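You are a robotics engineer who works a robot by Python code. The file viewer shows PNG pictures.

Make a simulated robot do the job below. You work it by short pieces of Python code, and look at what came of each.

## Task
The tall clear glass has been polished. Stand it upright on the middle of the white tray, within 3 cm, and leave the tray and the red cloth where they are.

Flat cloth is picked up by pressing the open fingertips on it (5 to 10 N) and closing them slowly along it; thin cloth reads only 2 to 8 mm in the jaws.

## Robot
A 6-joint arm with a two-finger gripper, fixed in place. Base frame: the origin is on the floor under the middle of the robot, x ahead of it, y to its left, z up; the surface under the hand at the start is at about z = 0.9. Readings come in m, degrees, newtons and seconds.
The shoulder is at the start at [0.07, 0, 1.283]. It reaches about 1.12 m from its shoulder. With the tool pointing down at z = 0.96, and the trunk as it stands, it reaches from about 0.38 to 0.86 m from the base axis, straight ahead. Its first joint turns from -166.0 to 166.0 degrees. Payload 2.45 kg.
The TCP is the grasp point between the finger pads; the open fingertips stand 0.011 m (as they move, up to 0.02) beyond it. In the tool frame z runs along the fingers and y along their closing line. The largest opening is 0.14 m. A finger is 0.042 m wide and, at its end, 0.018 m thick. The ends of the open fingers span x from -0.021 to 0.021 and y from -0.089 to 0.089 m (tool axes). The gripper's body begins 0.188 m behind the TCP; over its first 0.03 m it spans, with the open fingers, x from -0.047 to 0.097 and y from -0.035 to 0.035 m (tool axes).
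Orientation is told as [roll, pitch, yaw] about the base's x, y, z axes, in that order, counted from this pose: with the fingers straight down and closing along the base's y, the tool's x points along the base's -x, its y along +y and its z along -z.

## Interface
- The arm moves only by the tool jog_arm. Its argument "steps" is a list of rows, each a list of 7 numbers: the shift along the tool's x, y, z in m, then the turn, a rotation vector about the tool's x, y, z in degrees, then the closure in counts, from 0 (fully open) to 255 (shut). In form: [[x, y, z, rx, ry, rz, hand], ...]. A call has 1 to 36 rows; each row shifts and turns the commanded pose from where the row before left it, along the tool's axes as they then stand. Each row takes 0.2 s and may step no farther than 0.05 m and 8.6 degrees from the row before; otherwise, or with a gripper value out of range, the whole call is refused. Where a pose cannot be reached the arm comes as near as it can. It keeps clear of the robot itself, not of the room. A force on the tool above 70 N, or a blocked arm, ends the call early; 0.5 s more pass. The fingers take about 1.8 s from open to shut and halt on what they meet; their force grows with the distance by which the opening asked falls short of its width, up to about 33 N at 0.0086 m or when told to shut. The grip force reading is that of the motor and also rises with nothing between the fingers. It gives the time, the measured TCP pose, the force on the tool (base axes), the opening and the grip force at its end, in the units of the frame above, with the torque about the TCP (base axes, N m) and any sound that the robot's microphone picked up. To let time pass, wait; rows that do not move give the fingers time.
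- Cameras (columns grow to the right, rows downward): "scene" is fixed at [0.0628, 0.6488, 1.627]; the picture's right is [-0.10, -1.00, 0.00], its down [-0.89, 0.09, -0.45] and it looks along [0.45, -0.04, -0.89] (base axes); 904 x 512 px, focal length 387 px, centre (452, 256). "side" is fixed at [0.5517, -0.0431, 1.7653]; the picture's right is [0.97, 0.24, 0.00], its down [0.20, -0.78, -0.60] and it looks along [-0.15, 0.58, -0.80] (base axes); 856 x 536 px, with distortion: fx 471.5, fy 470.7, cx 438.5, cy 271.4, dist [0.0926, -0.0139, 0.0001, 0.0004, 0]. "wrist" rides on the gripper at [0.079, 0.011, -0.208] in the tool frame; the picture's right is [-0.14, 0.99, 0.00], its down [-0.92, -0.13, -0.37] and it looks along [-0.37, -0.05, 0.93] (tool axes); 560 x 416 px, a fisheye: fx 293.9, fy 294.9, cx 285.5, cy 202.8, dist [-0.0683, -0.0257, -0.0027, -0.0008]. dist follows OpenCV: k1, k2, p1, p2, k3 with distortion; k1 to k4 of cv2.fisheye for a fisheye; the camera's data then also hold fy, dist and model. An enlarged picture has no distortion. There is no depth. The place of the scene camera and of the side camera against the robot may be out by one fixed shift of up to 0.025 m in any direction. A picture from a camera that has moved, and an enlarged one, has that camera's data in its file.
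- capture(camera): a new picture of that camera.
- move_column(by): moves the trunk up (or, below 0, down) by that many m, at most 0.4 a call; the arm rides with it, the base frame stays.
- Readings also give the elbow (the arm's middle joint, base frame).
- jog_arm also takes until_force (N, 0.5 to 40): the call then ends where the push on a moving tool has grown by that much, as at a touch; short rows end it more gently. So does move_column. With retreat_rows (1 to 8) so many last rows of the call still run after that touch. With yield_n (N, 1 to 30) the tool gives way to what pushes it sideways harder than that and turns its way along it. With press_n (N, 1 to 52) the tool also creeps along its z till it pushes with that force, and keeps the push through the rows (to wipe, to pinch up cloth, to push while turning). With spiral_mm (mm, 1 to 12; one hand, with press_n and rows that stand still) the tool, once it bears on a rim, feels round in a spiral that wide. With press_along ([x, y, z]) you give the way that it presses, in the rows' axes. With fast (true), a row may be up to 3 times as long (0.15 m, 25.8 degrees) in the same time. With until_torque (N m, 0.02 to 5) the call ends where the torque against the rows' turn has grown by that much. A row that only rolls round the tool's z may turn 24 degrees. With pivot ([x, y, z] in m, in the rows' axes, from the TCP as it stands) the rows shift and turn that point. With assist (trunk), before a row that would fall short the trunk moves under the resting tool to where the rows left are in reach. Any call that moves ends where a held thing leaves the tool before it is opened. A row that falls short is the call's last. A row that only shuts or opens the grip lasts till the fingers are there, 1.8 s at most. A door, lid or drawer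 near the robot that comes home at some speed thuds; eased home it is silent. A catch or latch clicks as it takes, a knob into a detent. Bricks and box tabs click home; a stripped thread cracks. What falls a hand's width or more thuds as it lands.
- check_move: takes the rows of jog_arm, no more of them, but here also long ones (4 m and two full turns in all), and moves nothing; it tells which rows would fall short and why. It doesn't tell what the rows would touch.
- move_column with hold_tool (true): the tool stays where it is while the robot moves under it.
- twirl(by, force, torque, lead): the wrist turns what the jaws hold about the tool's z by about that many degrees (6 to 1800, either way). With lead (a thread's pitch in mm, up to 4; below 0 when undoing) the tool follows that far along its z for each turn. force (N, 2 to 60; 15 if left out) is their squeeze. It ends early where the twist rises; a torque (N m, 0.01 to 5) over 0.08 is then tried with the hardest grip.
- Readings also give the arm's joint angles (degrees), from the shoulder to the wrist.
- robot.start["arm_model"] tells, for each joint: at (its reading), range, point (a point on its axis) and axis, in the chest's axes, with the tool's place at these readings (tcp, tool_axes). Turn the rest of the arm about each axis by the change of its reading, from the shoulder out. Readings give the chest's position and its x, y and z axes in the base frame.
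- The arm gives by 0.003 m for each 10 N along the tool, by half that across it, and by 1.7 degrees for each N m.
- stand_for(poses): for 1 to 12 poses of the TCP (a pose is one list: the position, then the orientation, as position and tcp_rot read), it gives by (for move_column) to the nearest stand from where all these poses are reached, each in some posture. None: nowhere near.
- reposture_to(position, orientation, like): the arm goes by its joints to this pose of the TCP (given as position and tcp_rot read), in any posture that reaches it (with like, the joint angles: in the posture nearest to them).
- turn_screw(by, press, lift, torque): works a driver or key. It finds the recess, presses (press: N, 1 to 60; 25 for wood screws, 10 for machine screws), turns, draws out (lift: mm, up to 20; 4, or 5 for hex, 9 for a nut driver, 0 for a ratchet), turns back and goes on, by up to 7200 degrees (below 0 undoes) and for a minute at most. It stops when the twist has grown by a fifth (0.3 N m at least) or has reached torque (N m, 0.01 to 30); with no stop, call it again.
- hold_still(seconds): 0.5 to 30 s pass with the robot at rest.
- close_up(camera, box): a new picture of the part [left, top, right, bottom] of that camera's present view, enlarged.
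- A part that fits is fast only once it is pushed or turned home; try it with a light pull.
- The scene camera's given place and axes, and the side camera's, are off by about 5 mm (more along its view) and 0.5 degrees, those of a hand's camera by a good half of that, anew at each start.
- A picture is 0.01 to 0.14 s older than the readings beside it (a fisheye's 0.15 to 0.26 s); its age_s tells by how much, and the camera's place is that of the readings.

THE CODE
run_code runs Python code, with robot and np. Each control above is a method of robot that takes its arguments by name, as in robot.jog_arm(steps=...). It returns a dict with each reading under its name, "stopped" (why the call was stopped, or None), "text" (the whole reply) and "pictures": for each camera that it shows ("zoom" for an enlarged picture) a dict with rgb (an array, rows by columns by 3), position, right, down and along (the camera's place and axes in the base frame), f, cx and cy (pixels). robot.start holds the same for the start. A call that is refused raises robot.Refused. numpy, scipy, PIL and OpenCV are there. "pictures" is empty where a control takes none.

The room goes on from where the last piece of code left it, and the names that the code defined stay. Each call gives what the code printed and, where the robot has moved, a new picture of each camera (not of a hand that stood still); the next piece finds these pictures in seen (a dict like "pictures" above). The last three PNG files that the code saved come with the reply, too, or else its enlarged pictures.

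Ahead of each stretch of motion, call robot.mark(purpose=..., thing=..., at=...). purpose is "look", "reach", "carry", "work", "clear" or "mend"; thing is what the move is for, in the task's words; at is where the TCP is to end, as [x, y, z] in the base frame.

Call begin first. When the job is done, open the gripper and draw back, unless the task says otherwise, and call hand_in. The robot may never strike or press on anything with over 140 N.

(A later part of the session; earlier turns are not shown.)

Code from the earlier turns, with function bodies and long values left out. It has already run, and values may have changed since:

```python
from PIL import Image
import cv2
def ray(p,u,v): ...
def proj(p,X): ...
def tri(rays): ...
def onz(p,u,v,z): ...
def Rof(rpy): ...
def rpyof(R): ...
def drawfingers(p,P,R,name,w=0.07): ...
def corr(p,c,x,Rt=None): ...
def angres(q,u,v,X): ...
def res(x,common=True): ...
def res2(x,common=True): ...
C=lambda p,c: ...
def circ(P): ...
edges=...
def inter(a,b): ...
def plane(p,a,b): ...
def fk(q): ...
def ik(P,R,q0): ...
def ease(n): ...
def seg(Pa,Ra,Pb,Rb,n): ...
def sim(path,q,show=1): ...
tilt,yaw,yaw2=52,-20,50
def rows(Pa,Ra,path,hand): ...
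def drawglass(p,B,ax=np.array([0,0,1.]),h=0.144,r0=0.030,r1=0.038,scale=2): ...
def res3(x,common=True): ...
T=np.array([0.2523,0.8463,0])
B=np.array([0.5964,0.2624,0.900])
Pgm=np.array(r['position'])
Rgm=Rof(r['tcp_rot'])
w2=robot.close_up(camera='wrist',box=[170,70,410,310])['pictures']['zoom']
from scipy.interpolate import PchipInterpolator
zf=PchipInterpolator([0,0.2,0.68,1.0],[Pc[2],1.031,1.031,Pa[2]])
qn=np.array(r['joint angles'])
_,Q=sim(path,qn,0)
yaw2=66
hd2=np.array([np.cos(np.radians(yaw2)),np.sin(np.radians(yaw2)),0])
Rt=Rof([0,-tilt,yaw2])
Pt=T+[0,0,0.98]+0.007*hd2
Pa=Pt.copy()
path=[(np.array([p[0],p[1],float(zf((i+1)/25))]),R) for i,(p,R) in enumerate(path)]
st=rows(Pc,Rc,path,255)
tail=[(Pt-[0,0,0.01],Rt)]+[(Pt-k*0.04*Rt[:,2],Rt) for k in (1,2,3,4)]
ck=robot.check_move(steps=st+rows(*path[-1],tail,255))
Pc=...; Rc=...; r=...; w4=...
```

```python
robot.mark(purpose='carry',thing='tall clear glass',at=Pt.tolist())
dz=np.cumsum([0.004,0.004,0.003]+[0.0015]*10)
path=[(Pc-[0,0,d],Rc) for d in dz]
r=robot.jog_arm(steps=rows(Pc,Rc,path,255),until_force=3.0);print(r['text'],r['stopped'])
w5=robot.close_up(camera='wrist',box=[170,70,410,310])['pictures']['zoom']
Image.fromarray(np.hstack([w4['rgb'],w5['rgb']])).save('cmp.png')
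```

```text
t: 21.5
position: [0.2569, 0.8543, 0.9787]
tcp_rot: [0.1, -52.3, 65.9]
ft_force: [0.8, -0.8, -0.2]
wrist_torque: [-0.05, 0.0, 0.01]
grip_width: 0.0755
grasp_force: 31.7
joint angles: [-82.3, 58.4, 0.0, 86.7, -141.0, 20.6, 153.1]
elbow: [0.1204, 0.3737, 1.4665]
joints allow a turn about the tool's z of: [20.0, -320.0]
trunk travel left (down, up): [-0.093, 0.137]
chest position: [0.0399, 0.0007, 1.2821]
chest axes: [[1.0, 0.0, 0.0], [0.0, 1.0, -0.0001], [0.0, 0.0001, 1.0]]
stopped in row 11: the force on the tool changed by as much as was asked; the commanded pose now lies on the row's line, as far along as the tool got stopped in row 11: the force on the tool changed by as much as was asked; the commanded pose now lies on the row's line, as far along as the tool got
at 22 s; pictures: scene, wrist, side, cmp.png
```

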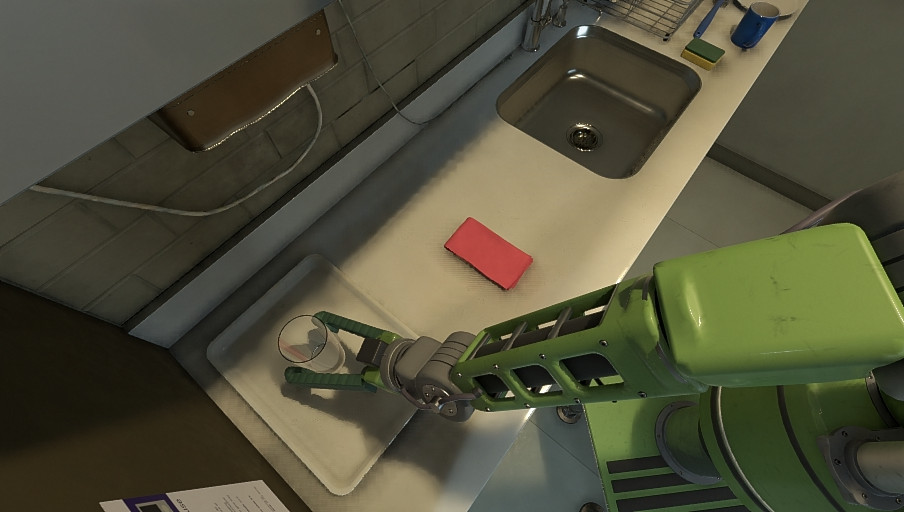

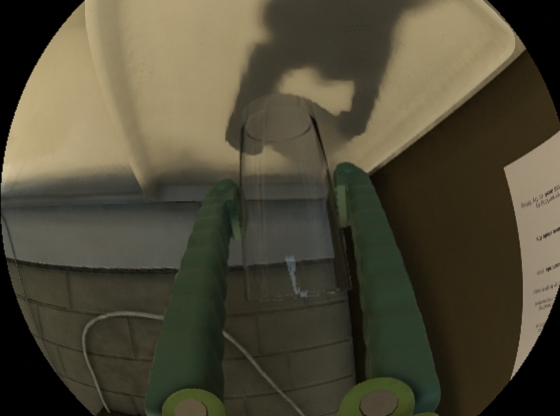

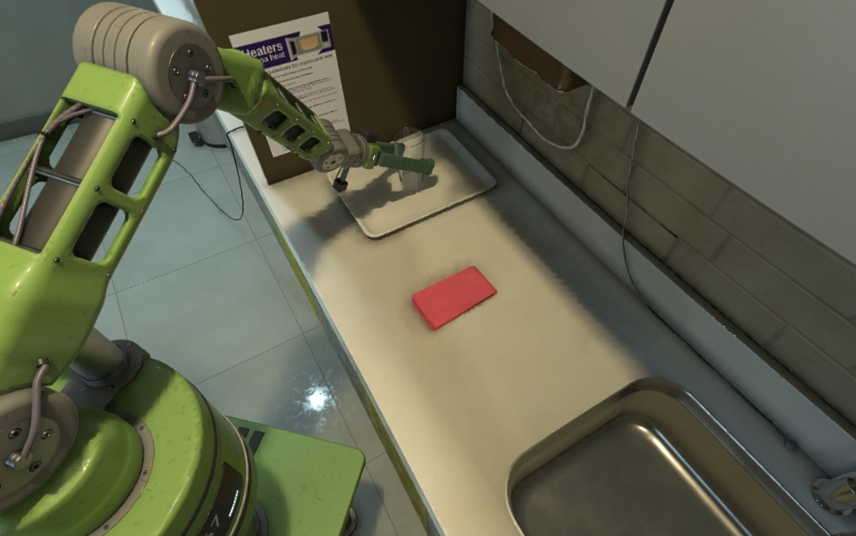

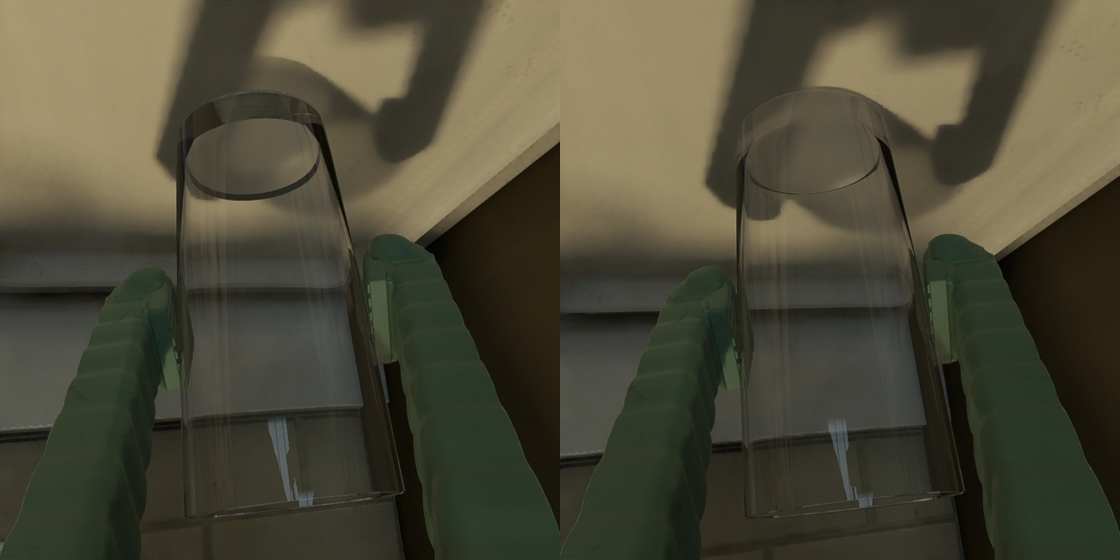

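```python
Pc=np.array(r['position']);Pe=Pc-0.15*Rc[:,2]+np.array([0,0,0.02])
st=[[0,0,0,0,0,0,55]]+rows(Pc,Rc,seg(Pc,Rc,Pe,Rc,7),[35,15,0,0,0,0,0])
ck=robot.check_move(steps=st);print(ck['text'])
if 'every row is in reach' in ck['text']:
    robot.mark(purpose='clear',thing='tall clear glass',at=Pe.tolist())
    r=robot.jog_arm(steps=st);print(r['text'])
    s6=robot.close_up(camera='side',box=[310,110,510,250])['pictures']['zoom']
    e6=robot.close_up(camera='scene',box=[190,240,470,505])['pictures']['zoom']
    for p,c,nm in((s6,'side','b2.png'),(e6,'scene','b3.png')):
        im=drawglass(C(p,c),T+[0,0,0.9045],h=0.146,scale=1)
        for e in edges[c][1]:
            for u,v in e: cv2.circle(im,(u,v),2,(0,255,255),-1)
        Image.fromarray(im).save(nm)
```

```text
every row is in reach
t: 24.4
position: [0.2065, 0.7445, 1.091]
tcp_rot: [0.2, -52.3, 65.9]
ft_force: [0.1, -0.1, 0.0]
wrist_torque: [0.02, 0.03, 0.02]
grip_width: 0.14
grasp_force: 0.1
joint angles: [-86.1, 36.6, 0.0, 112.0, -139.7, 24.6, 155.0]
elbow: [0.091, 0.2805, 1.5934]
joints allow a turn about the tool's z of: [20.0, -320.0]
trunk travel left (down, up): [-0.093, 0.137]
chest position: [0.0399, 0.0006, 1.282]
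chest axes: [[1.0, 0.0, 0.0], [0.0, 1.0, 0.0], [0.0, 0.0, 1.0]]
at 24 s; pictures: scene, wrist, side, b2.png, b3.png
```

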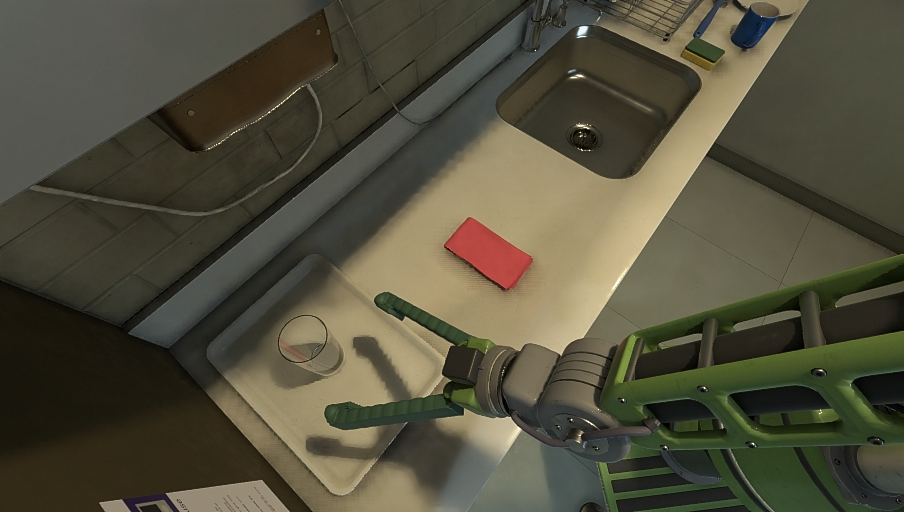

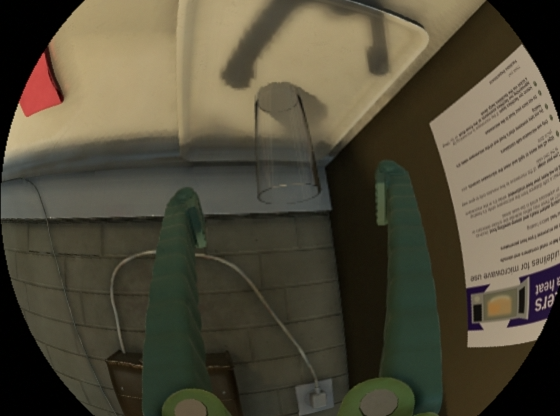

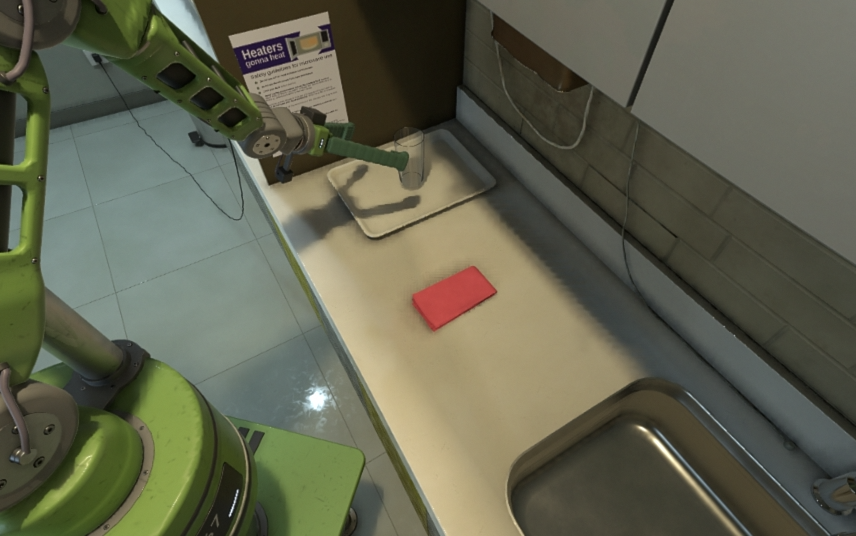

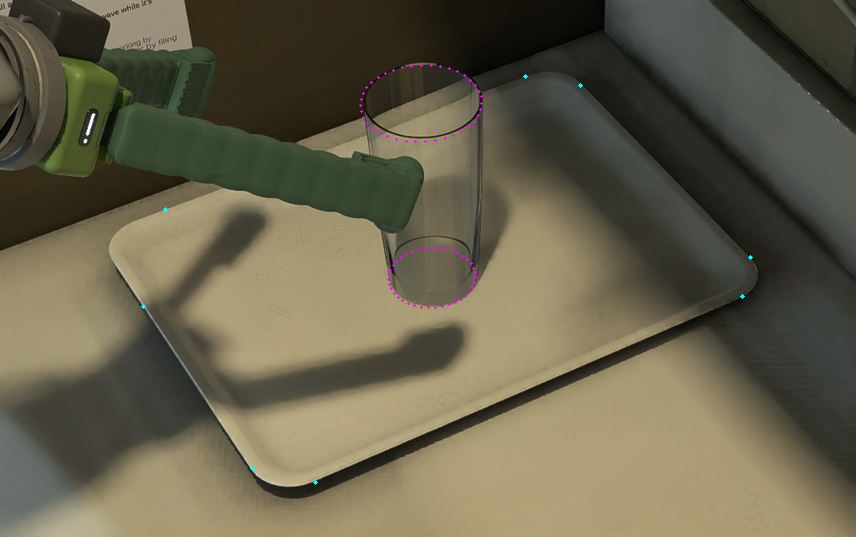

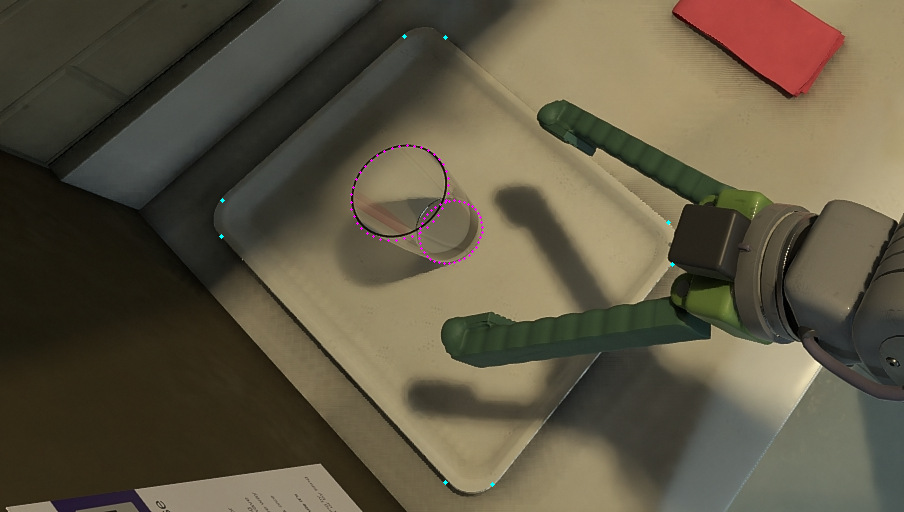

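Request:
hand_in()

```text
Handed in.
```

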